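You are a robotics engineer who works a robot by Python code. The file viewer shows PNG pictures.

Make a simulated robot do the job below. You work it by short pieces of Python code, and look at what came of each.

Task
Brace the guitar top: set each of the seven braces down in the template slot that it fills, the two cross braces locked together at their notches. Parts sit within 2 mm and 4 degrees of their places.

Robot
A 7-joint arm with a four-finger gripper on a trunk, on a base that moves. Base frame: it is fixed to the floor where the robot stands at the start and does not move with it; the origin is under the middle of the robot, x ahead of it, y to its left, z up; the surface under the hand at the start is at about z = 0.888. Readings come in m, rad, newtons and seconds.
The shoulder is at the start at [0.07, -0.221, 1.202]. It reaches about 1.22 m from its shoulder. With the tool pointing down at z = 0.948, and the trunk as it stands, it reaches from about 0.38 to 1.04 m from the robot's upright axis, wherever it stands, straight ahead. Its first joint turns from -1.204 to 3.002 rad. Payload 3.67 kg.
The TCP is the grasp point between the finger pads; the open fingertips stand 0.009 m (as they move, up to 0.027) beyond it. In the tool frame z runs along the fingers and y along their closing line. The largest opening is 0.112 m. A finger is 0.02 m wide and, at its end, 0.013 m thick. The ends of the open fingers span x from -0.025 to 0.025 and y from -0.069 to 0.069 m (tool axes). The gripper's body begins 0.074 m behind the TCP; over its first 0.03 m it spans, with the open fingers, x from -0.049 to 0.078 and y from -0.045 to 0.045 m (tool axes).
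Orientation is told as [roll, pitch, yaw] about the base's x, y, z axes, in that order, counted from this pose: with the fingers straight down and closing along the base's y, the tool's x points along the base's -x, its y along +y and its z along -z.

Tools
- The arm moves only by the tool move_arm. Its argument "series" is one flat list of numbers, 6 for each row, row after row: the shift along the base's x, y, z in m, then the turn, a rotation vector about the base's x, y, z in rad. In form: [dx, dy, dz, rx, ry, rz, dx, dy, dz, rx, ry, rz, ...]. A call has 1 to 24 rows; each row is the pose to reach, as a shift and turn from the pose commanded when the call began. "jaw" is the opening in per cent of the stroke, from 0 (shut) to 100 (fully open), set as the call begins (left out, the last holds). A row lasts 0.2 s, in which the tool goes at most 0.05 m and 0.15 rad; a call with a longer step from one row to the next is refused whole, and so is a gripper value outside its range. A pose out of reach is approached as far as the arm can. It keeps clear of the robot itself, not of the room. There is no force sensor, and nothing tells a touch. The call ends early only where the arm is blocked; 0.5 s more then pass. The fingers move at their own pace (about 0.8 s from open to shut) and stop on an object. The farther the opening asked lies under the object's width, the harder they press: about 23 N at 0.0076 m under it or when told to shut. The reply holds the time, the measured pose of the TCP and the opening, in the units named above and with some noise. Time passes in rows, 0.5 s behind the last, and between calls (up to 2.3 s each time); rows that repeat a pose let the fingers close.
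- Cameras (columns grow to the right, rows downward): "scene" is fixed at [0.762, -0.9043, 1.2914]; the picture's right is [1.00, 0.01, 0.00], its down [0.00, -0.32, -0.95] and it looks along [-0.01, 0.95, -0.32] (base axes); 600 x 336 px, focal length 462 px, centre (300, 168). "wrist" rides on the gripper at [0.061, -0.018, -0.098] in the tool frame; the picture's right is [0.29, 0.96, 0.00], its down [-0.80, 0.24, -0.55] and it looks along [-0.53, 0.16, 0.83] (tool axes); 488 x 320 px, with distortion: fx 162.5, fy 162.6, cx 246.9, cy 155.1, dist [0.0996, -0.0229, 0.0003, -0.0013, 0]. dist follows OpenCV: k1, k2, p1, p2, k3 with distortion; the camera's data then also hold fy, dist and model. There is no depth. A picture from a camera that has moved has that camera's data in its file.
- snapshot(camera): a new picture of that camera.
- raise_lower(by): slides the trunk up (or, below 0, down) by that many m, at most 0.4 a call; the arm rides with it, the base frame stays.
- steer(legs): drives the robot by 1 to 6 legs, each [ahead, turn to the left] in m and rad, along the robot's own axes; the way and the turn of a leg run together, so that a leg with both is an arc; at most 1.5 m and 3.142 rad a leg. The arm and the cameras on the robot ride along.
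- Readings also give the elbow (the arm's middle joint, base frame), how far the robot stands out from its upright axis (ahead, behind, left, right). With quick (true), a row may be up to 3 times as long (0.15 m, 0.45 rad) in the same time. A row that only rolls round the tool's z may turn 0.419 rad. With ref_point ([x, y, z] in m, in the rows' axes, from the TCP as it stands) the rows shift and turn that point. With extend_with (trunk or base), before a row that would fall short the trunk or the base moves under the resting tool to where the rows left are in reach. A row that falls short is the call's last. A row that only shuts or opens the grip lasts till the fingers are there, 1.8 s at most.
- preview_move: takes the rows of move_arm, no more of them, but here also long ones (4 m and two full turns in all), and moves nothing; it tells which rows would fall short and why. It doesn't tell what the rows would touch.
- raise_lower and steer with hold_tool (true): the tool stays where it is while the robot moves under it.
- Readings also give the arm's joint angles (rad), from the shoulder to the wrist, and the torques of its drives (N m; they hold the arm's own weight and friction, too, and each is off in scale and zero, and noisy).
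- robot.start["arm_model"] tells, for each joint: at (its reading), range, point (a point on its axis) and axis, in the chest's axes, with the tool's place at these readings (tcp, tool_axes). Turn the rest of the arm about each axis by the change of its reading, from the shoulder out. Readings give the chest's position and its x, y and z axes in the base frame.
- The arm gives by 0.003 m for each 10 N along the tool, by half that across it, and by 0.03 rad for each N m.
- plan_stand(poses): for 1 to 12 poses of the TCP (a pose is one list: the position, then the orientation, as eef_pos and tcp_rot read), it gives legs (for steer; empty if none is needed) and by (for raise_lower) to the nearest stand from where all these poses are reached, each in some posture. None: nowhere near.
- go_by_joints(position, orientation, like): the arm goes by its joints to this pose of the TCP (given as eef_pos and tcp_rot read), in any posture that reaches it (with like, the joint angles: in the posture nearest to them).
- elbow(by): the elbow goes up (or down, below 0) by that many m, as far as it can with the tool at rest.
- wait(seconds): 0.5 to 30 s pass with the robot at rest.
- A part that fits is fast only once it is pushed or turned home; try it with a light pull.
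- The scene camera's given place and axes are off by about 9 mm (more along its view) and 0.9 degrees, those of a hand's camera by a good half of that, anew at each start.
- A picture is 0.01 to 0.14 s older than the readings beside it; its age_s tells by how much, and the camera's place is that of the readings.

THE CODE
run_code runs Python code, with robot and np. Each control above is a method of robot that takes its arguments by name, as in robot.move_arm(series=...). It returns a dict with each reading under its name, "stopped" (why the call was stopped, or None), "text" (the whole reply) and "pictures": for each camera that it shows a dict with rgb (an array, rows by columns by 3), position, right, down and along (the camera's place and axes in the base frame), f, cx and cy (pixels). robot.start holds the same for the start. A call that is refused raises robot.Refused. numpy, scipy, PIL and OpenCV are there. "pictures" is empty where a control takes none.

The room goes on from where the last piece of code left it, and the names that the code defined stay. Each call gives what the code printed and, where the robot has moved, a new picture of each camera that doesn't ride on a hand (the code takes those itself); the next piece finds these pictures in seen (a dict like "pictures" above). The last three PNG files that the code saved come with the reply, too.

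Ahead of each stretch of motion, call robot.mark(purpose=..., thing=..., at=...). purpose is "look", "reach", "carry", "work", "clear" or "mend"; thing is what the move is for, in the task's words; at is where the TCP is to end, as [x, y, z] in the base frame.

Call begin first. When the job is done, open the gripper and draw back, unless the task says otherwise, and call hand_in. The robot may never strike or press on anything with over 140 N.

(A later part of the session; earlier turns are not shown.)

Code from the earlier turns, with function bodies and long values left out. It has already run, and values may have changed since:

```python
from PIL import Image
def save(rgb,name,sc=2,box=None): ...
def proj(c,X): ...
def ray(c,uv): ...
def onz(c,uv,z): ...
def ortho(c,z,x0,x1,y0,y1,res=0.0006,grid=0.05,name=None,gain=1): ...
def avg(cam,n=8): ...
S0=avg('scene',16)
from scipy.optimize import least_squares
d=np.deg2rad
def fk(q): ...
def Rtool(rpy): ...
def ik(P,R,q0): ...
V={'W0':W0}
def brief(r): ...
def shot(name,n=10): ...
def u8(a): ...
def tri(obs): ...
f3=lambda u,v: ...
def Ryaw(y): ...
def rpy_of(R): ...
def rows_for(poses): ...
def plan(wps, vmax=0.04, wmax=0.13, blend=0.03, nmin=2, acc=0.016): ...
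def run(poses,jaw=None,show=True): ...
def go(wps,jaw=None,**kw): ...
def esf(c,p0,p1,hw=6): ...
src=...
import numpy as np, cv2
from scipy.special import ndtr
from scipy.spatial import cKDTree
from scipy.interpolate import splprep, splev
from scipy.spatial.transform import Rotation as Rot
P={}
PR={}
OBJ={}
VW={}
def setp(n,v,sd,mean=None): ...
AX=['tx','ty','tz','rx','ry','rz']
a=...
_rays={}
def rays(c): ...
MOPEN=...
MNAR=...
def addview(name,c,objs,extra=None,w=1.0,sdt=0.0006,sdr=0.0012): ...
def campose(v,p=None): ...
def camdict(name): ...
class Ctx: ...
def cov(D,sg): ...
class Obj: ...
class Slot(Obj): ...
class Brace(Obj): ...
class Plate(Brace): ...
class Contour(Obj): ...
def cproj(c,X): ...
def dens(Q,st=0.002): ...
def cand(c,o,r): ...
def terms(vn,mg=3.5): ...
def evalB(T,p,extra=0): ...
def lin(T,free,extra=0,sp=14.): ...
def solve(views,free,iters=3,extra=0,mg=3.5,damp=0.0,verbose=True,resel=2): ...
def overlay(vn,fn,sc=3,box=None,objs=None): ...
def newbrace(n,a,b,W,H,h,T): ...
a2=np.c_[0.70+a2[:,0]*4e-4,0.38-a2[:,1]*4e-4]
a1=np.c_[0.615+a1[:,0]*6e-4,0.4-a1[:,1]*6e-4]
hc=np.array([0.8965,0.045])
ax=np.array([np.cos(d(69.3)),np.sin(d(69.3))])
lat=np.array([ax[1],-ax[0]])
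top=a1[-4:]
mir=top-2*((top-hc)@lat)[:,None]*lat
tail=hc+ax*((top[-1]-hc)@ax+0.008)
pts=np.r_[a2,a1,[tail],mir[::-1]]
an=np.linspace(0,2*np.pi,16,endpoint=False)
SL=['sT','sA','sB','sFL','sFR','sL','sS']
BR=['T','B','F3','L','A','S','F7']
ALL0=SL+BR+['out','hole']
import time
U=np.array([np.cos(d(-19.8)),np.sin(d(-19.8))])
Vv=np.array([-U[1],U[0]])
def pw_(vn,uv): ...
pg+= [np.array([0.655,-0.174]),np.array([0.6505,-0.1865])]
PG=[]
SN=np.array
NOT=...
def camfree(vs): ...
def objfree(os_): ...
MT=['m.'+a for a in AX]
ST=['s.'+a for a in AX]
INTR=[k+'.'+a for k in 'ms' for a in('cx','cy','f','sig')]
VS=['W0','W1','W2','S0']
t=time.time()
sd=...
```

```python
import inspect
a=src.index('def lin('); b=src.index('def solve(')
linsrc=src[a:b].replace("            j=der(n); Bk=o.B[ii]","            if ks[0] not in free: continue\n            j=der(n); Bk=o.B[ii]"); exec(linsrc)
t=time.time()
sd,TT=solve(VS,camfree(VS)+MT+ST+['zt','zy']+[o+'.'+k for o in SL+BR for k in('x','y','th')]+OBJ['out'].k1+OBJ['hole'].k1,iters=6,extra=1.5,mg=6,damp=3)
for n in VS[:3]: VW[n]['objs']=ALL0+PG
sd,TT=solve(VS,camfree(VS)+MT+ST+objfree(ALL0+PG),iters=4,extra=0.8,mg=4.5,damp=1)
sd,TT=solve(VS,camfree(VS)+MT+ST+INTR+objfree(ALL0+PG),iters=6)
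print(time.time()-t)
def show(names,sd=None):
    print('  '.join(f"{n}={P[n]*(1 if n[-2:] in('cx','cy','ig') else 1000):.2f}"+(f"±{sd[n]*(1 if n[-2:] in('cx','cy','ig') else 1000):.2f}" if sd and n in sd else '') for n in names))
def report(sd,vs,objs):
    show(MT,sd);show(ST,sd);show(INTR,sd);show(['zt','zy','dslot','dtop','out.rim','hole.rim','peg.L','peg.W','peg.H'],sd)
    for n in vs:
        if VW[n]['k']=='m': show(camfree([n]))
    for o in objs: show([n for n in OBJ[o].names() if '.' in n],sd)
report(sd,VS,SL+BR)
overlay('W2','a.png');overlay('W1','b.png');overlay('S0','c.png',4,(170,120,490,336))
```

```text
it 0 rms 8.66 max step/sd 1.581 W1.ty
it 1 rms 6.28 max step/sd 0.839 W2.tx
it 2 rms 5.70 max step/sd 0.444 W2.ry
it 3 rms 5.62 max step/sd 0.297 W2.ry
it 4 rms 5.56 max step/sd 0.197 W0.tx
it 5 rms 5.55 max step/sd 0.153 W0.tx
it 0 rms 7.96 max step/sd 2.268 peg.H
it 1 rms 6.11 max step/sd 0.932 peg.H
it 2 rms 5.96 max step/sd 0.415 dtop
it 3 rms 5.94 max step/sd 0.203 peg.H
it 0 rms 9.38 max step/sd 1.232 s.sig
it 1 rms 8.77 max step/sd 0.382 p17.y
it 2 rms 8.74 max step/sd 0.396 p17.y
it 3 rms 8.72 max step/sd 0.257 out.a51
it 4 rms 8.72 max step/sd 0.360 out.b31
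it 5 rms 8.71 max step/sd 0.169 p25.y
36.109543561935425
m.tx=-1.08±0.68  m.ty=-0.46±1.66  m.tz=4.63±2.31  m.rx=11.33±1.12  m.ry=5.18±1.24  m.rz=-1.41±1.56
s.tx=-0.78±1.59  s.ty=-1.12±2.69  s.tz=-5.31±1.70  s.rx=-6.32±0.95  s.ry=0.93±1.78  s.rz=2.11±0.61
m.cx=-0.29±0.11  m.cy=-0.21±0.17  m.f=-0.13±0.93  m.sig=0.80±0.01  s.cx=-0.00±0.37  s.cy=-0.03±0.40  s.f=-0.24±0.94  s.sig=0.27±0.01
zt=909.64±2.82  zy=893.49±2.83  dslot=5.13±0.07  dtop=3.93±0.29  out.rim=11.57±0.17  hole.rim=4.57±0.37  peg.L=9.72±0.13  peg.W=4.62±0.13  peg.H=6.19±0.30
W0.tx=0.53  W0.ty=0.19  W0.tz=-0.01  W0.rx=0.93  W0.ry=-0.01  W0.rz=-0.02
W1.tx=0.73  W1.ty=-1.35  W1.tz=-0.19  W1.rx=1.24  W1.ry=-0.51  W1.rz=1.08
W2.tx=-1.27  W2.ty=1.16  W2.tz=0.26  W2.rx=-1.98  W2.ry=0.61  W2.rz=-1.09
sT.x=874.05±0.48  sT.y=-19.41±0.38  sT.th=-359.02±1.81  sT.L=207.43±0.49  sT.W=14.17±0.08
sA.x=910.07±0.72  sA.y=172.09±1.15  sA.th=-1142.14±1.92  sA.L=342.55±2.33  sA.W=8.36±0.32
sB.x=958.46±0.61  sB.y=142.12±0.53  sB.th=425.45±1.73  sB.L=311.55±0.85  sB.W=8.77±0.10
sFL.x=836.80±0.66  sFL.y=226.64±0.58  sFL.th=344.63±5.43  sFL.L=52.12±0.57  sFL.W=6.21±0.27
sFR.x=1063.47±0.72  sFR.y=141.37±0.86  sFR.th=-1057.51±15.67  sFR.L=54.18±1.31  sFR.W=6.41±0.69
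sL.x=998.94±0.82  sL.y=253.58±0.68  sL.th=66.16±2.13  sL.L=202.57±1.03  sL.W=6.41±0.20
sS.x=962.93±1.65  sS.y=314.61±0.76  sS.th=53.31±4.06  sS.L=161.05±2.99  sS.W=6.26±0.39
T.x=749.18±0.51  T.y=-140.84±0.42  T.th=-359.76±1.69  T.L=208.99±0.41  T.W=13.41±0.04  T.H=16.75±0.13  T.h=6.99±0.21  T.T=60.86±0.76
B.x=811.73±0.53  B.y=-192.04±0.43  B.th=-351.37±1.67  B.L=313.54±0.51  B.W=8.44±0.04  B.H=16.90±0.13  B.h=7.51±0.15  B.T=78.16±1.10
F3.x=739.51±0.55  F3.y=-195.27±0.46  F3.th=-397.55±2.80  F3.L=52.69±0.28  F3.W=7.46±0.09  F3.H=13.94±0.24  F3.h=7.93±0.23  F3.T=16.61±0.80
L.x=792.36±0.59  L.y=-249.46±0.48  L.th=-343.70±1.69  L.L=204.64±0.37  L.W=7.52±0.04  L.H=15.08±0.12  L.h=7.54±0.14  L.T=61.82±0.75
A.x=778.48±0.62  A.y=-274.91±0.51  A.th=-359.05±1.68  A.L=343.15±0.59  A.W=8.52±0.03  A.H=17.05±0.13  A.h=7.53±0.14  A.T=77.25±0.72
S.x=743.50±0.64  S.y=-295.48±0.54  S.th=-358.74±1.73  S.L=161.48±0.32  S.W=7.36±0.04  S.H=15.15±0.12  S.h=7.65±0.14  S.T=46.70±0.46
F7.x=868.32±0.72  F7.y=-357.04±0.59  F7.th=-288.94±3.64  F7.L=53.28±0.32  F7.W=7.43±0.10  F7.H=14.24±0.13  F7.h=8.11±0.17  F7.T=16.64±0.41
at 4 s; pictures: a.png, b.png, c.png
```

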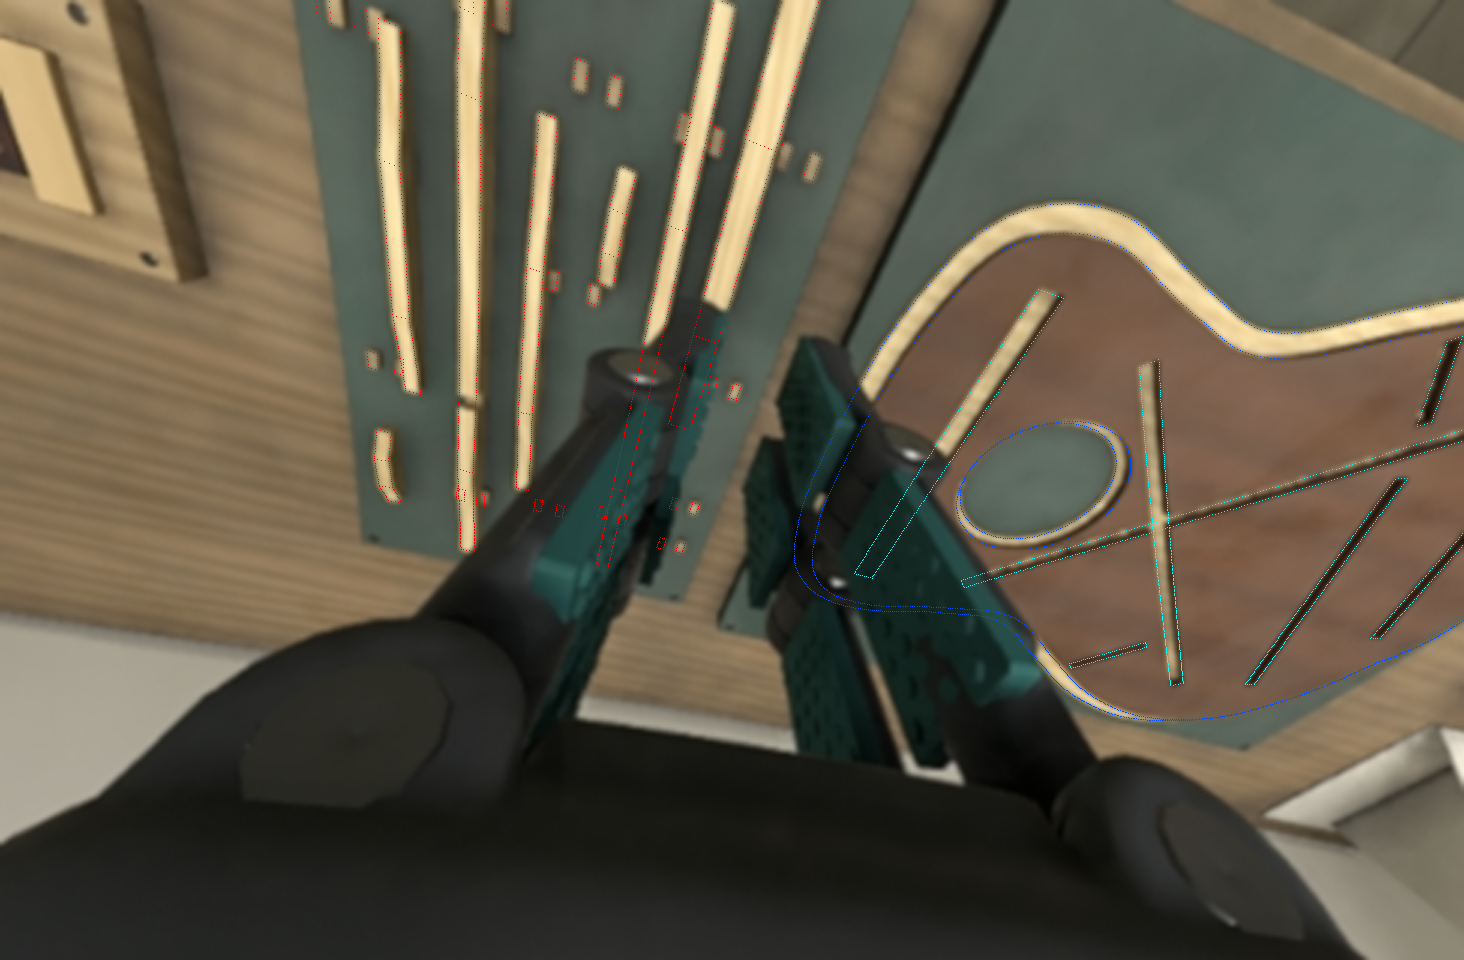

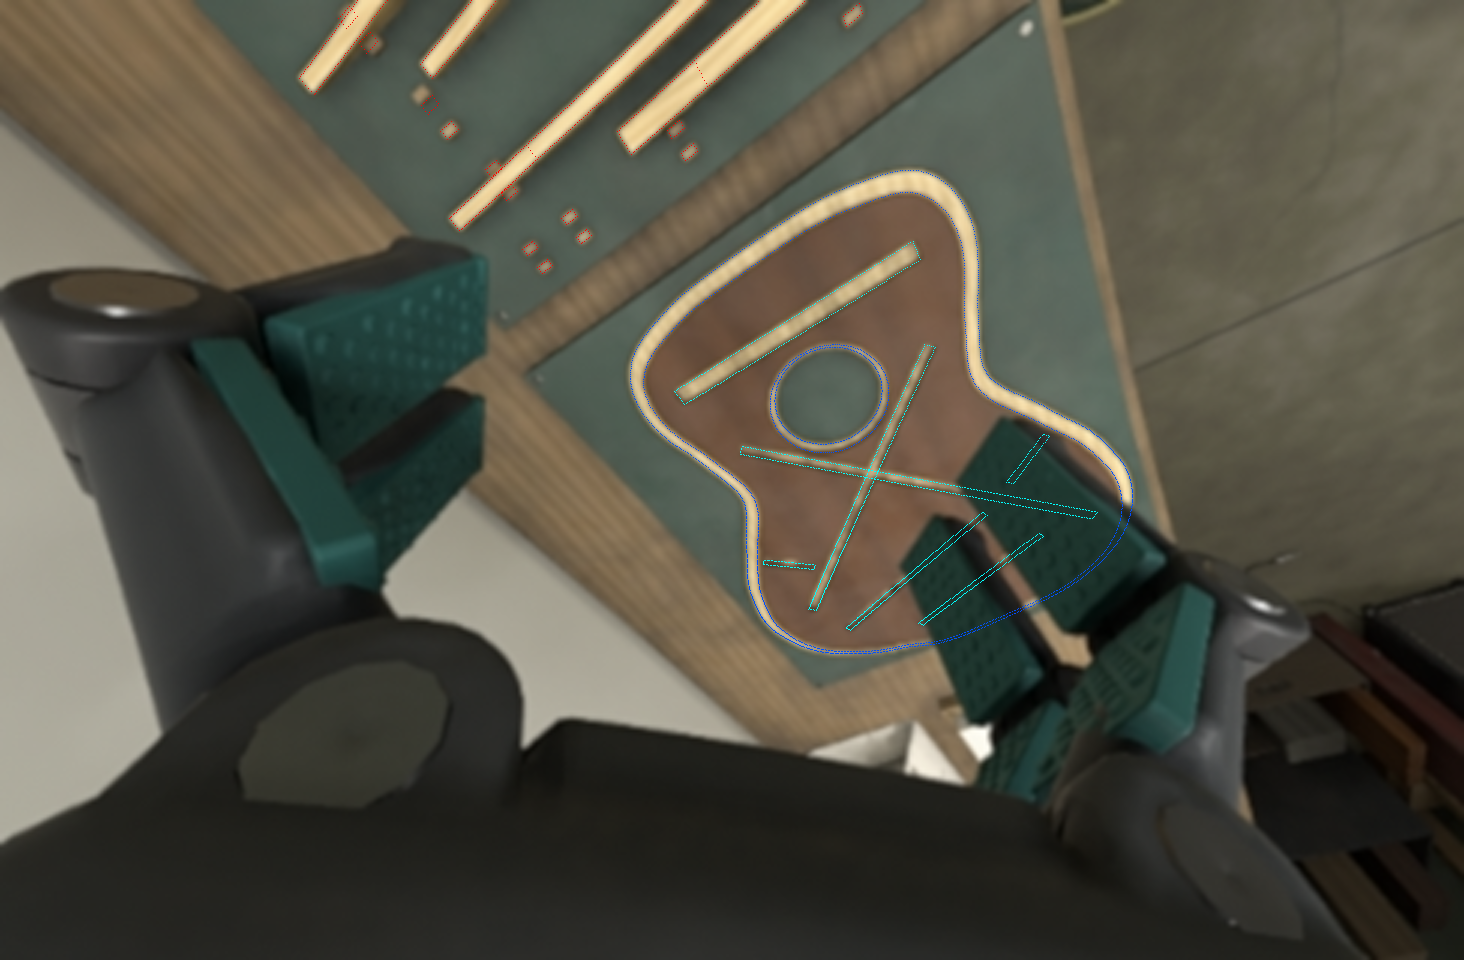

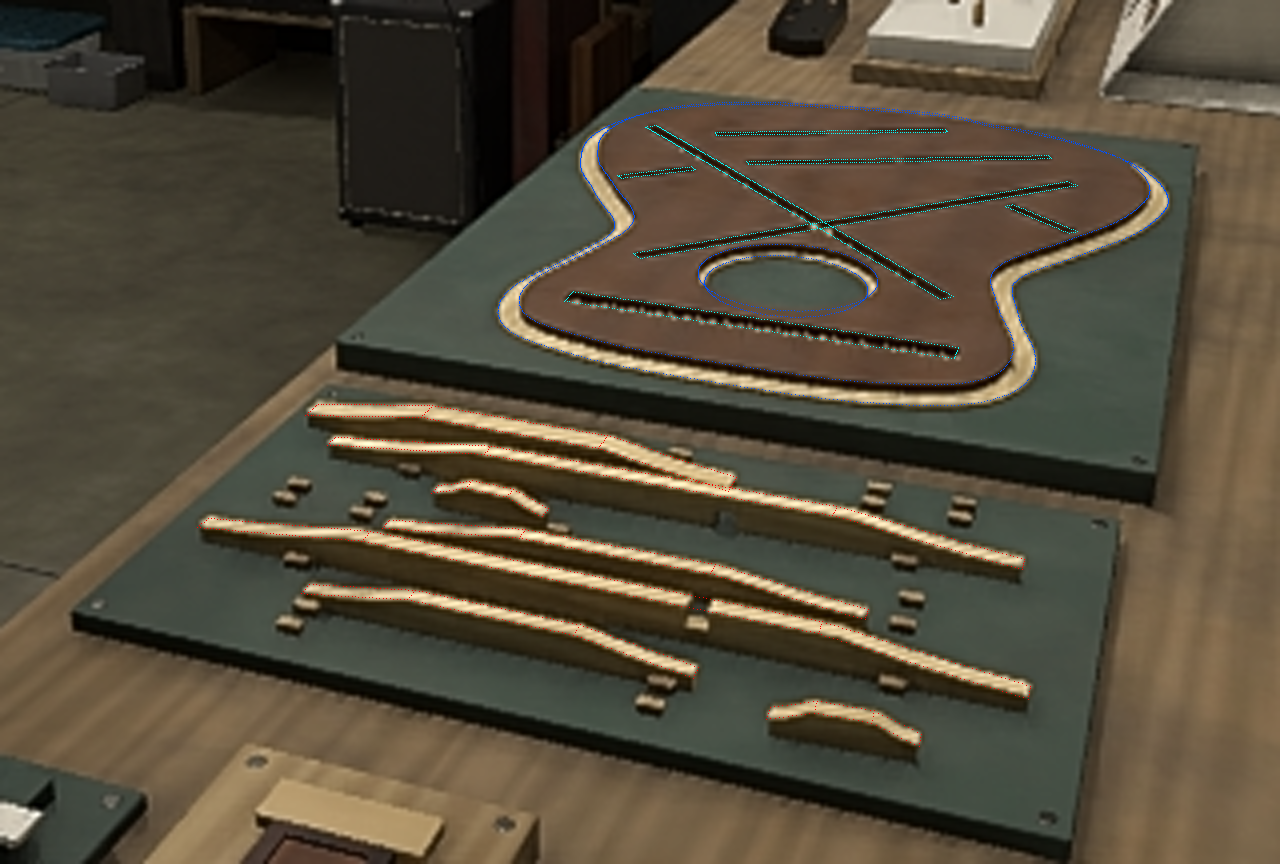

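```python
GAM={'m':2.2,'s':2.2}
def setY(v):
    g=GAM[v['k']]; rgb=np.maximum(v['c']['rgb'].astype(float),0); Y=rgb@np.array([.299,.587,.114])
    v['Y']=(255*(Y/255)**g).ravel(); Yb=cv2.GaussianBlur(Y,(0,0),0.6)
    v['sY']=(g*(np.maximum(Yb,85)/255)**(g-1)).ravel()
linsrc2=linsrc.replace("    w=np.ones(len(y))\n","    g_=GAM[v['k']]; c0=255*(c0/255)**g_; sY=v['sY'][T['i']]; wg=1/sY**2; w=wg.copy()\n").replace("w=1/(1+(r/14)**2)","w=wg/(1+(r/sY/12)**2)").replace("T['r']=r;","T['r']=r/sY;")
exec(linsrc2)
_addview=addview
def addview(name,*a,**k): _addview(name,*a,**k); setY(VW[name])
P0=dict(P)
for g in (1.6,2.2):
    GAM={'m':g,'s':g}
    for v in VW.values(): setY(v)
    sd,TT=solve(VS,camfree(VS)+MT+ST+INTR+objfree(ALL0+PG),iters=5,verbose=False,resel=3)
    print('gamma',g,{n:round(float(np.sqrt(np.mean(np.concatenate([T['r'] for T in TT if T['v']['name']==n])**2))),2) for n in VS})
    report(sd,VS,SL+BR)
```

```text
gamma 1.6 {'W0': 4.43, 'W1': 5.65, 'W2': 5.2, 'S0': 12.67}
m.tx=-0.78±0.68  m.ty=0.99±1.66  m.tz=2.64±2.31  m.rx=10.79±1.13  m.ry=4.93±1.25  m.rz=-1.25±1.55
s.tx=-0.93±1.57  s.ty=-3.16±2.69  s.tz=-5.92±1.69  s.rx=-5.88±0.96  s.ry=1.12±1.77  s.rz=2.01±0.62
m.cx=-0.36±0.11  m.cy=-0.14±0.17  m.f=-0.27±0.93  m.sig=0.78±0.01  s.cx=-0.02±0.37  s.cy=-0.01±0.40  s.f=-0.10±0.94  s.sig=0.25±0.01
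zt=912.42±2.82  zy=895.78±2.83  dslot=5.54±0.07  dtop=3.87±0.30  out.rim=11.18±0.17  hole.rim=4.38±0.37  peg.L=9.51±0.13  peg.W=4.38±0.13  peg.H=6.19±0.30
W0.tx=0.50  W0.ty=0.08  W0.tz=-0.08  W0.rx=0.87  W0.ry=-0.05  W0.rz=0.10
W1.tx=0.66  W1.ty=-1.22  W1.tz=-0.11  W1.rx=1.19  W1.ry=-0.53  W1.rz=0.95
W2.tx=-1.17  W2.ty=1.15  W2.tz=0.23  W2.rx=-1.86  W2.ry=0.67  W2.rz=-1.08
sT.x=874.01±0.48  sT.y=-19.01±0.38  sT.th=-359.08±1.81  sT.L=207.00±0.50  sT.W=13.90±0.08
sA.x=910.05±0.80  sA.y=172.30±1.35  sA.th=-1142.23±1.96  sA.L=342.89±2.79  sA.W=8.67±0.32
sB.x=958.44±0.62  sB.y=142.35±0.53  sB.th=425.50±1.73  sB.L=311.46±0.87  sB.W=8.77±0.10
sFL.x=836.86±0.68  sFL.y=226.76±0.59  sFL.th=344.94±6.42  sFL.L=52.72±0.66  sFL.W=6.53±0.22
sFR.x=1063.30±0.75  sFR.y=141.59±0.90  sFR.th=-1056.68±16.94  sFR.L=54.31±1.42  sFR.W=6.66±0.76
sL.x=998.85±0.86  sL.y=253.64±0.68  sL.th=66.53±2.22  sL.L=203.04±1.13  sL.W=7.22±0.22
sS.x=963.38±2.64  sS.y=314.62±0.78  sS.th=53.68±4.64  sS.L=160.30±5.08  sS.W=7.17±0.41
T.x=749.27±0.50  T.y=-140.38±0.42  T.th=-359.91±1.68  T.L=208.56±0.41  T.W=12.98±0.04  T.H=16.91±0.15  T.h=7.13±0.22  T.T=60.31±0.75
B.x=811.75±0.53  B.y=-191.58±0.42  B.th=-351.58±1.67  B.L=313.09±0.52  B.W=8.01±0.04  B.H=17.09±0.15  B.h=7.72±0.17  B.T=77.61±1.12
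F3.x=739.58±0.55  F3.y=-194.87±0.45  F3.th=-397.80±2.83  F3.L=52.36±0.28  F3.W=6.98±0.09  F3.H=14.11±0.23  F3.h=8.08±0.25  F3.T=16.58±0.81
L.x=792.42±0.58  L.y=-249.05±0.47  L.th=-343.85±1.69  L.L=204.27±0.36  L.W=7.09±0.04  L.H=15.19±0.13  L.h=7.68±0.15  L.T=61.98±0.78
A.x=778.55±0.61  A.y=-274.51±0.50  A.th=-359.28±1.68  A.L=342.83±0.59  A.W=8.14±0.03  A.H=17.20±0.14  A.h=7.60±0.16  A.T=76.96±0.73
S.x=743.57±0.64  S.y=-295.12±0.53  S.th=-359.00±1.74  S.L=161.21±0.32  S.W=6.99±0.04  S.H=15.25±0.14  S.h=7.71±0.15  S.T=46.55±0.47
F7.x=868.36±0.71  F7.y=-356.72±0.58  F7.th=-289.97±3.66  F7.L=52.90±0.34  F7.W=7.02±0.11  F7.H=14.35±0.15  F7.h=8.33±0.19  F7.T=16.39±0.41
gamma 2.2 {'W0': 4.22, 'W1': 5.55, 'W2': 5.15, 'S0': 12.29}
m.tx=0.06±0.67  m.ty=0.88±1.63  m.tz=3.72±2.26  m.rx=10.61±1.14  m.ry=4.64±1.24  m.rz=-0.92±1.54
s.tx=-0.66±1.56  s.ty=-2.60±2.64  s.tz=-4.62±1.66  s.rx=-5.67±0.97  s.ry=1.28±1.76  s.rz=2.22±0.62
m.cx=-0.35±0.11  m.cy=-0.14±0.17  m.f=-0.36±0.93  m.sig=0.75±0.01  s.cx=0.05±0.37  s.cy=0.01±0.40  s.f=0.07±0.95  s.sig=0.24±0.01
zt=912.07±2.76  zy=894.95±2.77  dslot=5.82±0.07  dtop=3.74±0.29  out.rim=10.79±0.17  hole.rim=4.21±0.37  peg.L=9.33±0.13  peg.W=4.20±0.13  peg.H=6.25±0.30
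W0.tx=0.59  W0.ty=-0.00  W0.tz=-0.05  W0.rx=0.69  W0.ry=0.11  W0.rz=0.20
W1.tx=0.48  W1.ty=-1.04  W1.tz=0.05  W1.rx=1.35  W1.ry=-0.70  W1.rz=0.90
W2.tx=-1.06  W2.ty=1.05  W2.tz=0.05  W2.rx=-1.85  W2.ry=0.68  W2.rz=-1.12
sT.x=874.18±0.48  sT.y=-18.33±0.37  sT.th=-359.28±1.79  sT.L=206.38±0.50  sT.W=13.62±0.09
sA.x=910.21±0.88  sA.y=172.63±1.58  sA.th=-1142.60±1.98  sA.L=342.96±3.33  sA.W=8.95±0.31
sB.x=958.53±0.62  sB.y=142.67±0.53  sB.th=425.07±1.71  sB.L=310.96±0.88  sB.W=8.74±0.10
sFL.x=837.14±0.70  sFL.y=227.04±0.60  sFL.th=344.90±7.23  sFL.L=53.19±0.73  sFL.W=6.73±0.14
sFR.x=1063.18±0.77  sFR.y=141.88±0.92  sFR.th=-1055.78±17.82  sFR.L=54.38±1.49  sFR.W=7.00±0.92
sL.x=998.86±0.88  sL.y=253.72±0.68  sL.th=66.29±2.29  sL.L=203.23±1.22  sL.W=7.91±0.23
sS.x=963.23±2.42  sS.y=314.58±0.78  sS.th=53.39±5.16  sS.L=161.05±4.63  sS.W=7.92±0.42
T.x=749.53±0.50  T.y=-139.43±0.41  T.th=-360.25±1.67  T.L=208.00±0.41  T.W=12.58±0.04  T.H=17.14±0.16  T.h=7.36±0.23  T.T=59.92±0.72
B.x=811.88±0.51  B.y=-190.62±0.41  B.th=-351.99±1.66  B.L=312.29±0.49  B.W=7.63±0.04  B.H=17.33±0.16  B.h=7.98±0.18  B.T=77.04±1.09
F3.x=739.87±0.54  F3.y=-193.95±0.45  F3.th=-398.21±2.84  F3.L=51.97±0.28  F3.W=6.56±0.09  F3.H=14.32±0.24  F3.h=8.31±0.27  F3.T=16.44±0.82
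L.x=792.60±0.57  L.y=-248.06±0.46  L.th=-344.28±1.68  L.L=203.66±0.34  L.W=6.70±0.04  L.H=15.36±0.15  L.h=7.91±0.17  L.T=61.94±0.76
A.x=778.76±0.60  A.y=-273.51±0.49  A.th=-359.75±1.67  A.L=342.25±0.58  A.W=7.78±0.03  A.H=17.36±0.16  A.h=7.78±0.17  A.T=76.55±0.73
S.x=743.84±0.62  S.y=-294.14±0.52  S.th=-359.45±1.72  S.L=160.79±0.32  S.W=6.64±0.04  S.H=15.39±0.15  S.h=7.83±0.17  S.T=46.32±0.47
F7.x=868.51±0.71  F7.y=-355.77±0.57  F7.th=-290.98±3.62  F7.L=52.41±0.30  F7.W=6.65±0.11  F7.H=14.50±0.16  F7.h=8.56±0.19  F7.T=16.08±0.38
at 4 s; pictures: none, as the robot has not moved
```

```python
def zoom(c,box,sc,gain=1,grid=5,pts=None,gam=1):
    x0,y0,x1,y1=box; im=u8(255*(np.maximum(c['rgb'][y0:y1,x0:x1],0)/255)**gam*gain); im=cv2.resize(im,None,fx=sc,fy=sc,interpolation=cv2.INTER_CUBIC)
    if grid:
        for x in range((x0//grid+1)*grid,x1,grid):
            u=int((x-x0+.5)*sc); cv2.line(im,(u,0),(u,6),(0,255,255)); 
            if x%(2*grid)==0: cv2.putText(im,str(x),(u-12,18),0,0.4,(0,255,255))
        for y in range((y0//grid+1)*grid,y1,grid):
            u=int((y-y0+.5)*sc); cv2.line(im,(0,u),(6,u),(0,255,255))
            if y%(2*grid)==0: cv2.putText(im,str(y),(8,u+4),0,0.4,(0,255,255))
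    if pts is not None:
        for p in pts:
            u,v=np.round((np.array(p)-[x0,y0]+.5)*sc-.5).astype(int)
            if 0<=u<im.shape[1] and 0<=v<im.shape[0]: cv2.circle(im,(int(u),int(v)),1,(255,0,0),-1)
    return im
def mountnom():
    ts=[];Rs=[]
    for k,c in V.items():
        if 'eef' in c:
            R=Rtool(c['rpy']); ts.append(R.T@(c['position']-c['eef'])); Rs.append(R.T@np.stack([c['right'],c['down'],c['along']],1))
    return np.array(ts),Rot.from_matrix(np.array(Rs))
ts,Rs=mountnom(); MT0=np.array([0.0607,-0.0183,-0.0984]); MR0=Rs.mean().as_matrix()
def toolcam():
    t=MT0+MR0@np.array([P['m.t'+a] for a in'xyz']); R=MR0@cv2.Rodrigues(np.array([P['m.r'+a] for a in'xyz']))[0]
    c=camdict('W2'); c.update(position=t,right=R[:,0],down=R[:,1],along=R[:,2]); return c
def padpts(op,zt,c=None):
    c=c or toolcam(); out=[]
    for sy in(-1,1):
        for xa,xb in((0.025,0.005),(-0.005,-0.025)):
            Q=np.array([[xa,sy*op/2,zt-0.02],[xa,sy*op/2,zt],[xb,sy*op/2,zt],[xb,sy*op/2,zt-0.02]])
            for a,b in zip(Q[:-1],Q[1:]): out.append(np.linspace(a,b,12))
    return cproj(c,np.concatenate(out))[0]
print(toolcam()['position'])
pp=padpts(0.1116,0.009)
Image.fromarray(np.hstack([zoom(V['W0'],(115,70,180,170),10,1.3,pts=pp,gam=.8),zoom(V['W1'],(290,125,365,225),10,1.3,pts=pp,gam=.8)])).save('a.png')
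Image.fromarray(zoom(V['W2'],(205,90,300,190),11,1.3,pts=padpts(0.0185,0.027),gam=.8)).save('b.png')
```

```text
[ 0.05804104 -0.01743855 -0.09578678]
at 4 s; pictures: a.png, b.png
```

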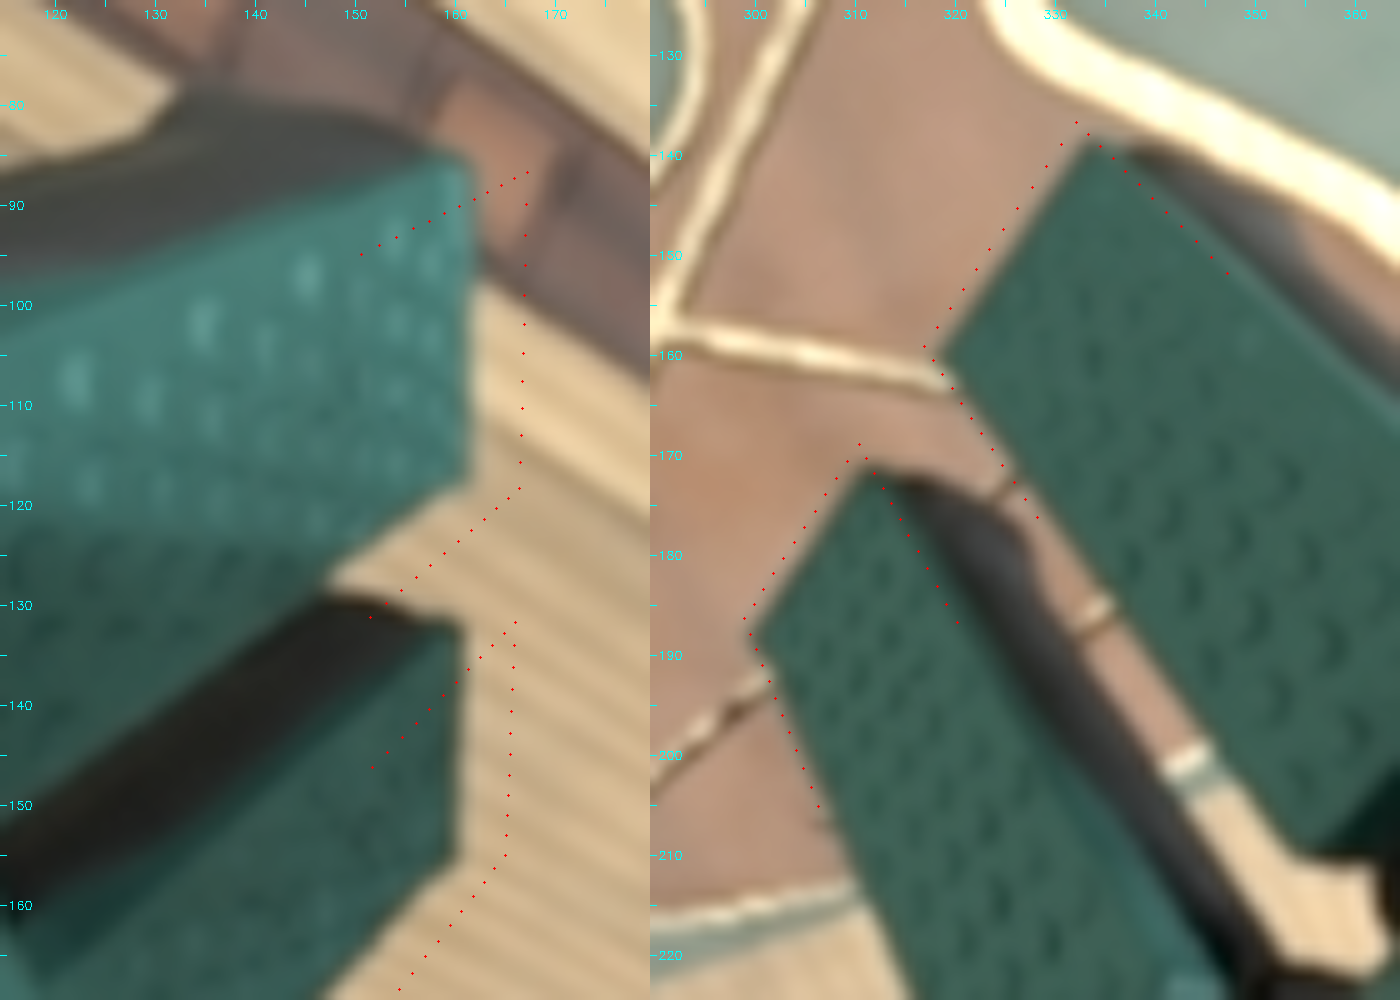

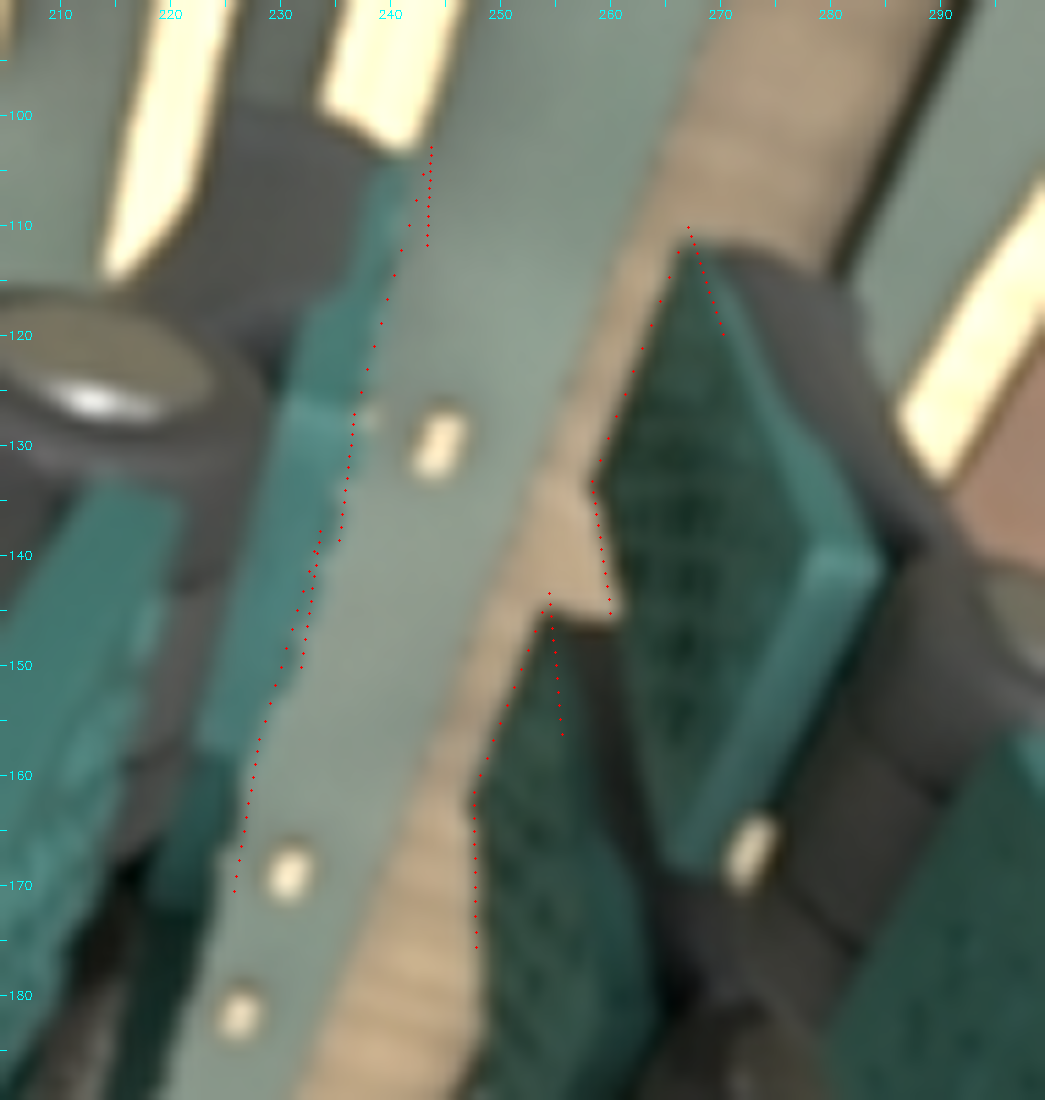

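```python
obsO=np.array([(161.9,86.1),(161.6,117.8),(161.1,132.1),(160.5,155.3),(333.2,138.2),(318.3,160.2),(311.1,170.5),(299.5,188.2)])
obsN=np.array([(267.0,111.0),(258.3,133.8),(254.3,144.7),(247.2,162.5),(242.5,103.3)])
def fres(p):
    c=toolcam(); c['position']=p[:3]; xo,xi=p[4],p[5]; xs=[xo,xi,-xi,-xo]
    A=np.array([[x,s*(0.1116/2+p[6]),0.009] for s in(-1,1) for x in xs]); B=np.array([[x,0.0185/2+p[6],p[3]] for x in xs]+[[xo,-0.0185/2-p[6],p[3]]])
    return np.r_[(cproj(c,A)[0]-obsO).ravel()/0.3,(cproj(c,B)[0]-obsN).ravel()/0.3,(xo-0.025)/0.0004,(xi-0.005)/0.0005,p[6]/0.0005]
r_=least_squares(fres,[0.06,-0.018,-0.098,0.027,0.025,0.005,0],x_scale=0.001); print(np.round(r_.x*1000,2),np.round(r_.fun,1)); print(np.round(np.sqrt(np.diag(np.linalg.inv(r_.jac.T@r_.jac)))*1000,2))
print('in camera axes',np.round(MR0.T@(r_.x[:3]-MT0)*1000,2))
```

```text
[ 57.11 -16.2  -92.43  26.44  24.54   5.18   0.33] [-0.2  0.   0.2  0.1  1.1  0.3  1.   0.7  1.3 -0.6  0.1  0.2  0.7  0.4
  1.1 -1.2 -0.9 -0.2 -0.9  0.3 -1.2 -0.1 -0.2  0.5 -2.5 -0.4 -1.1  0.4
  0.7]
[0.18 0.07 0.29 0.32 0.11 0.1  0.13]
in camera axes [0.98 0.05 7.21]
at 4 s; pictures: none, as the robot has not moved
```

```python
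PR['m.tx']=(0.00098,0.0003); PR['m.ty']=(0.00005,0.0004); PR['m.tz']=(0.0072,0.0007)
sd,TT=solve(VS,camfree(VS)+MT+ST+INTR+objfree(ALL0+PG),iters=4,verbose=False,resel=4)
report(sd,VS,['sT','T','B'])
TIP=0.0264
def ctr(n): return np.array([P[n+'.x'],P[n+'.y']])
uT=np.array([np.cos(P['T.th']),np.sin(P['T.th'])]); vT=np.array([-uT[1],uT[0]])
for n in PG:
    q=ctr(n)-ctr('T')
    if abs(q@vT)<0.035: print(n,np.round([q@uT*1000,q@vT*1000],1))
def toolpose(vn):
    t,R=campose(VW[vn]); c=toolcam(); Rc=np.stack([c['right'],c['down'],c['along']],1); Rt=R@Rc.T
    return t-Rt@c['position'],Rt
def tp(vn):
    p,R=toolpose(vn); rd=V[vn].get('read',{}); s=f"{vn} seen tcp {np.round(p*1000,1)} rpy {np.round(rpy_of(R)*1000,1)}"
    if 'cmd_p' in rd: s+=f" | seen-cmd {np.round((p-rd['cmd_p'])*1000,1)} {np.round(Rot.from_matrix(R@rd['cmd_R'].T).as_rotvec()*1000,1)}"
    print(s+f" | seen-read {np.round((p-V[vn]['eef'])*1000,1)} {np.round(Rot.from_matrix(R@Rtool(V[vn]['rpy']).T).as_rotvec()*1000,1)}")
for n in VS[:3]: tp(n)
c=avg('wrist',3); print('settled camera',c['position'],V['W2']['position'],c['along'],V['W2']['along'], np.abs(c['rgb']/c['rgb'].mean()-V['W2']['rgb']/V['W2']['rgb'].mean()).max())
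```

```text
m.tx=0.88±0.27  m.ty=-0.15±0.37  m.tz=6.80±0.61  m.rx=11.04±1.10  m.ry=4.09±1.14  m.rz=-0.90±1.46
s.tx=-0.28±1.35  s.ty=-0.19±0.86  s.tz=-2.93±1.47  s.rx=-5.90±0.97  s.ry=1.29±1.62  s.rz=2.64±0.56
m.cx=-0.29±0.11  m.cy=-0.17±0.17  m.f=-0.64±0.91  m.sig=0.75±0.01  s.cx=0.03±0.36  s.cy=0.01±0.40  s.f=0.10±0.94  s.sig=0.23±0.01
zt=909.14±0.87  zy=892.12±0.87  dslot=5.85±0.07  dtop=3.71±0.29  out.rim=10.79±0.16  hole.rim=4.20±0.37  peg.L=9.32±0.13  peg.W=4.20±0.13  peg.H=6.23±0.30
W0.tx=0.56  W0.ty=-0.03  W0.tz=-0.17  W0.rx=0.75  W0.ry=0.25  W0.rz=0.32
W1.tx=0.20  W1.ty=-1.16  W1.tz=0.06  W1.rx=1.47  W1.ry=-0.87  W1.rz=0.74
W2.tx=-1.17  W2.ty=0.74  W2.tz=-0.18  W2.rx=-2.02  W2.ry=0.70  W2.rz=-1.08
sT.x=874.56±0.43  sT.y=-17.98±0.34  sT.th=-359.65±1.67  sT.L=206.26±0.48  sT.W=13.62±0.08
T.x=749.92±0.40  T.y=-138.94±0.31  T.th=-360.76±1.51  T.L=207.90±0.40  T.W=12.57±0.04  T.H=17.08±0.16  T.h=7.29±0.23  T.T=59.77±0.70
B.x=812.23±0.42  B.y=-190.13±0.34  B.th=-352.47±1.49  B.L=312.14±0.46  B.W=7.63±0.04  B.H=17.26±0.16  B.h=7.94±0.18  B.T=77.03±1.08
p0 [-43.   25.5]
p1 [-43.3  11.9]
p2 [-38.3 -18.4]
p3 [-38.1 -33.5]
p8 [72.2 25.5]
p9 [72.3 11.7]
p10 [164.1  25.6]
p11 [164.   11.7]
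p12 [201.5  25.5]
p13 [201.6  11.7]
p22 [186.6 -19.5]
p23 [186.1 -33.4]
W0 seen tcp [ 603.4 -336.5 1192.1] rpy [ 2.3  0.6 -1.3] | seen-read [0.6 0.7 0.2] [ 0.3 -0.4 -1.3]
W1 seen tcp [ 849.1  -83.8 1191.5] rpy [1.000e-01 1.100e+00 3.468e+02] | seen-read [-0.  -1.5  0.4] [-0.3  1.1  0.8]
W2 seen tcp [ 765.5 -136.7 1071.4] rpy [   5.6   -0.5 -338.4] | seen-cmd [ 0.5 -1.7  1.4] [ 5.2 -2.4  1.9] | seen-read [-0.6 -1.   0.9] [-0.5 -0.4  0.6]
settled camera [ 0.7015 -0.1331  1.1691] [ 0.7015 -0.1331  1.1691] [ 0.5541 -0.0224 -0.8322] [ 0.5541 -0.0224 -0.8322] 0.049399137
at 4 s; pictures: none, as the robot has not moved
```

```python
BIAS={'p':np.array([0.0003,-0.0016,0.001]),'r':np.array([0.003,-0.001,0.0015])}
def cm(p,R): return (np.asarray(p,float)-BIAS['p'], Rot.from_rotvec(-BIAS['r']).as_matrix()@R)
def setbias(vn,k=1.0):
    p,R=toolpose(vn); rd=V[vn]['read']
    BIAS['p']=(1-k)*BIAS['p']+k*(p-rd['cmd_p']); BIAS['r']=(1-k)*BIAS['r']+k*Rot.from_matrix(R@rd['cmd_R'].T).as_rotvec()
def reg(vn,objs,extra=None,free=(),quiet=False):
    addview(vn,V[vn],objs,extra=extra); fr=camfree([vn])+list(free)
    solve([vn],fr,iters=3,extra=1.2,mg=5.5,verbose=False,resel=3)
    sd,TT=solve([vn],fr,iters=4,verbose=False,resel=2)
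    if not quiet:
        show(fr,sd); tp(vn); print('   rms',{T['o'].n:round(float(T['r'].std()),1) for T in TT if not T['o'].n.startswith('p')})
    return sd
zg=P['zy']+0.0085+TIP
robot.mark(purpose='reach',thing='transverse brace',at=[float(P['T.x']),float(P['T.y']),float(zg)])
RT=Ryaw(P['T.th'])
r=go([cm([*ctr('T'),zg+0.06],RT),cm([*ctr('T'),zg+0.022],RT)],jaw=14.2,acc=0.012)
c=shot('W3'); reg('W3',ALL0+PG); overlay('W3','a.png')
```

```text
t 5.6 pos [0.7496, -0.1387, 0.9473] rpy [-0.002, -0.001, -0.359] open 0.0155 stopped None
  q [2.606, 0.096, -0.295, 2.377, 0.295, -0.234, 0.119] tau [29.04, -5.89, -2.38, -6.49, -0.15, 0.08, 0.05] chest [0.1681, 0.0289, 1.2028]
  rows 6 meas-cmd mm [-0.  -1.4 -0.7] mrad [ 0.8 -1.2  3.3]
W3.tx=-0.32±0.02  W3.ty=2.58±0.04  W3.tz=-1.38±0.01  W3.rx=0.49±0.19  W3.ry=-5.12±0.08  W3.rz=-2.93±0.13
W3 seen tcp [ 750.2 -139.7  949.5] rpy [-7.900e+00 -2.000e-01 -3.625e+02] | seen-cmd [ 0.5 -2.4  1.4] [-4.4  1.6 -0.3] | seen-read [ 0.6 -1.   2.2] [-5.2  2.8 -3.5]
   rms {'sT': 33.3, 'sA': 19.0, 'sB': 20.0, 'sFR': 10.1, 'sL': 9.2, 'T': 39.2, 'B': 8.1, 'F3': 6.2, 'L': 8.6, 'A': 15.3, 'S': 9.9, 'F7': 6.0, 'out': 31.2, 'hole': 15.3}
at 6 s; pictures: scene, a.png
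```

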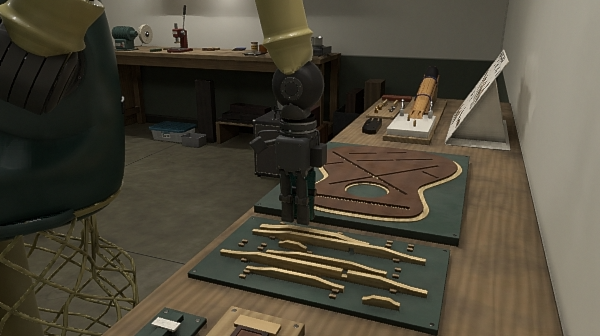

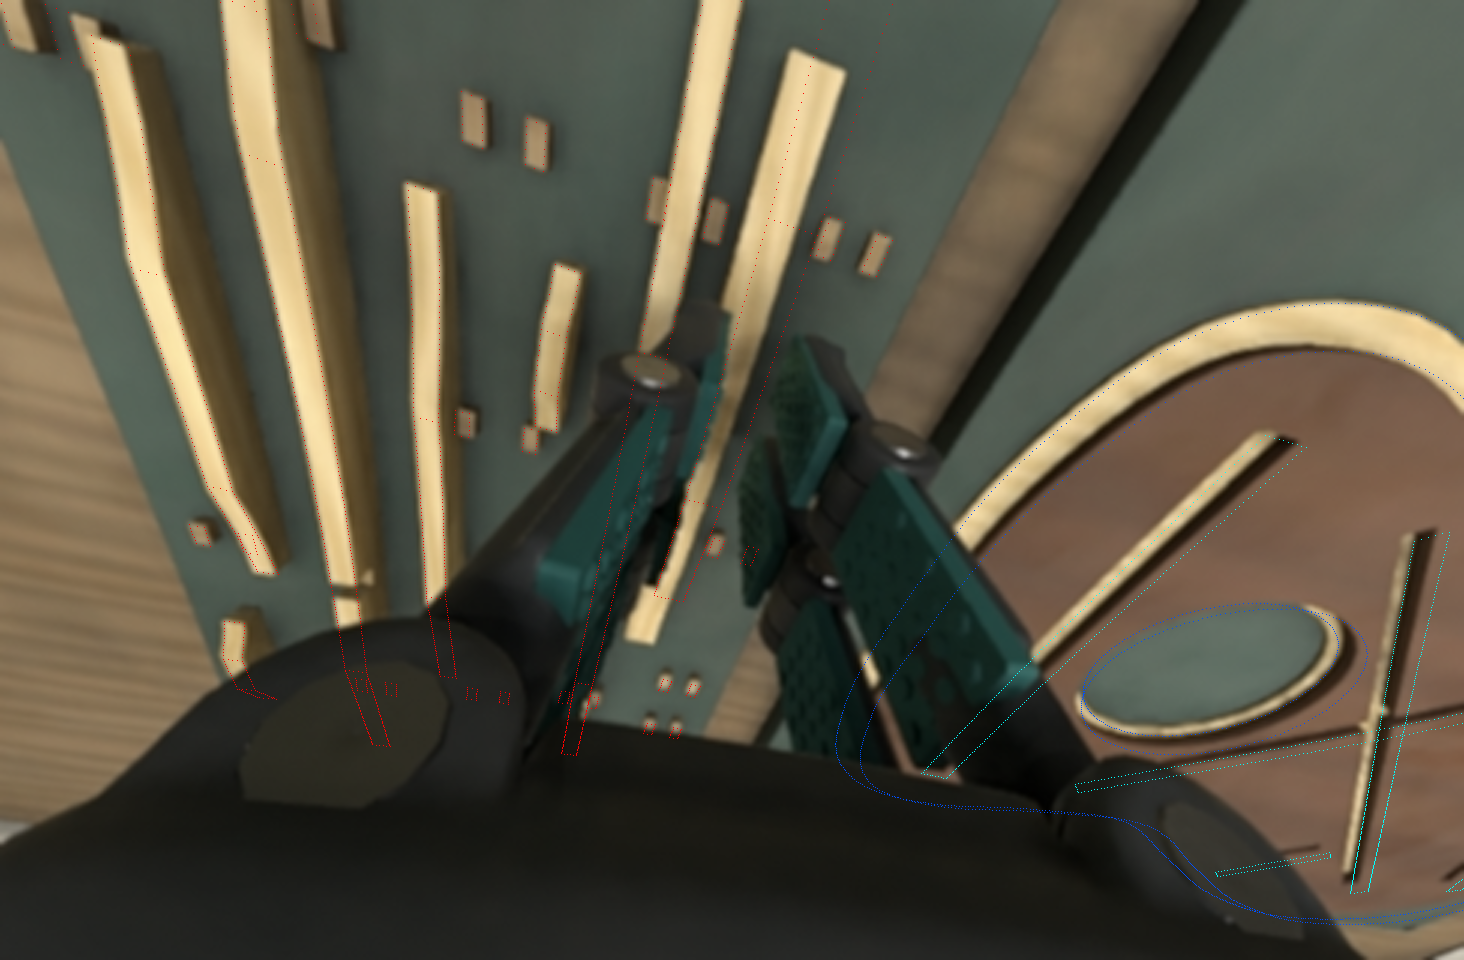

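```python
S3=avg('scene',12); V['S3']=S3
A=zoom(V['S2'],(180,130,480,330),4,grid=0); B=zoom(S3,(180,130,480,330),4,grid=0)
Image.fromarray(np.vstack([A,B])).save('a.png')
df=np.abs(S3['rgb']/S3['rgb'][260:,440:].mean()-S0['rgb']/S0['rgb'][260:,440:].mean()).mean(2)*300
save(u8(df),'b.png',4,(180,130,480,330))
c=avg('wrist',4); print(np.abs(c['rgb']/c['rgb'].mean()-V['W3']['rgb']/V['W3']['rgb'].mean()).max(),c['position'],V['W3']['position'])
```

```text
0.06802964 [ 0.6858 -0.1342  1.0454] [ 0.6858 -0.1342  1.0454]
at 6 s; pictures: a.png, b.png
```

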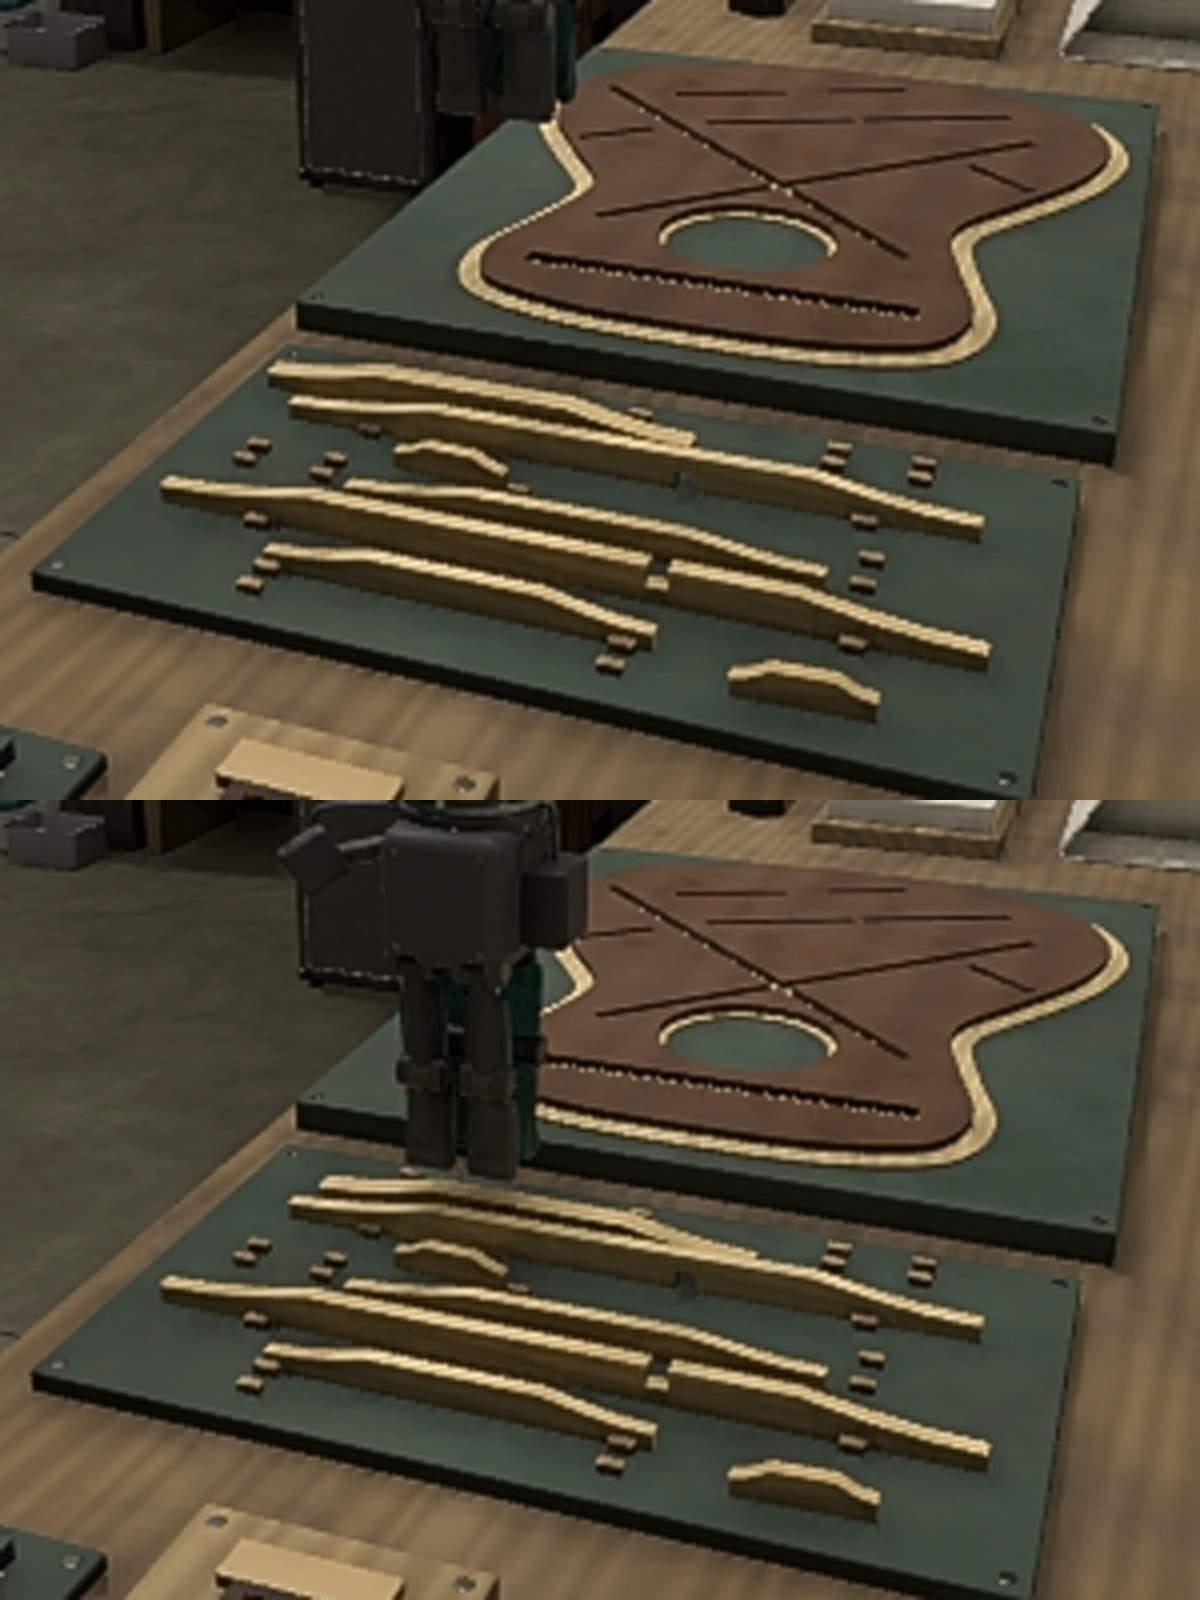

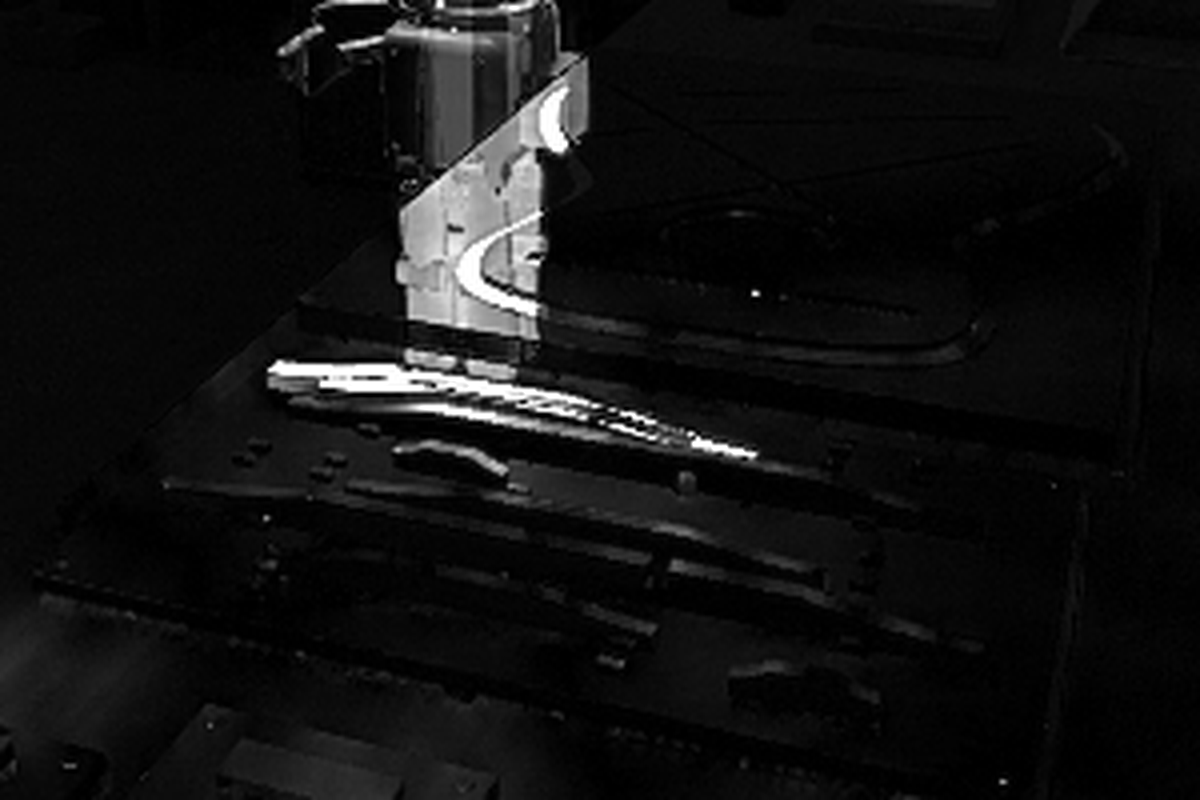

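```python
def clone(n,src_,z='zy',**kw):
    m=dict(OBJ[src_].m)
    for k in('x','y','th'):
        setp(n+'.'+k,kw.get(k,P[m[k]]),0.02 if k!='th' else 0.1); m[k]=n+'.'+k
    m['z']=z; return Brace(n,m)
addview('W3',V['W3'],ALL0+PG)
c=camdict('W3'); e0=onz(c,np.array(f3(818,60)),P['zy']+0.0073); e1=onz(c,np.array(f3(640,641)),P['zy']+0.0073); print(e0,e1,np.linalg.norm(e1-e0))
clone('T2','T',x=(e0[0]+e1[0])/2,y=(e0[1]+e1[1])/2,th=np.arctan2(*(e1-e0)[1::-1]))
ALL1=[o if o!='T' else 'T2' for o in ALL0]
addview('W3',V['W3'],ALL1+PG); overlay('W3','a.png')
```

```text
[ 0.67745662 -0.11608879  0.89942422] [ 0.86839246 -0.18955721  0.89942422] 0.20458275579890975
at 6 s; pictures: a.png
```

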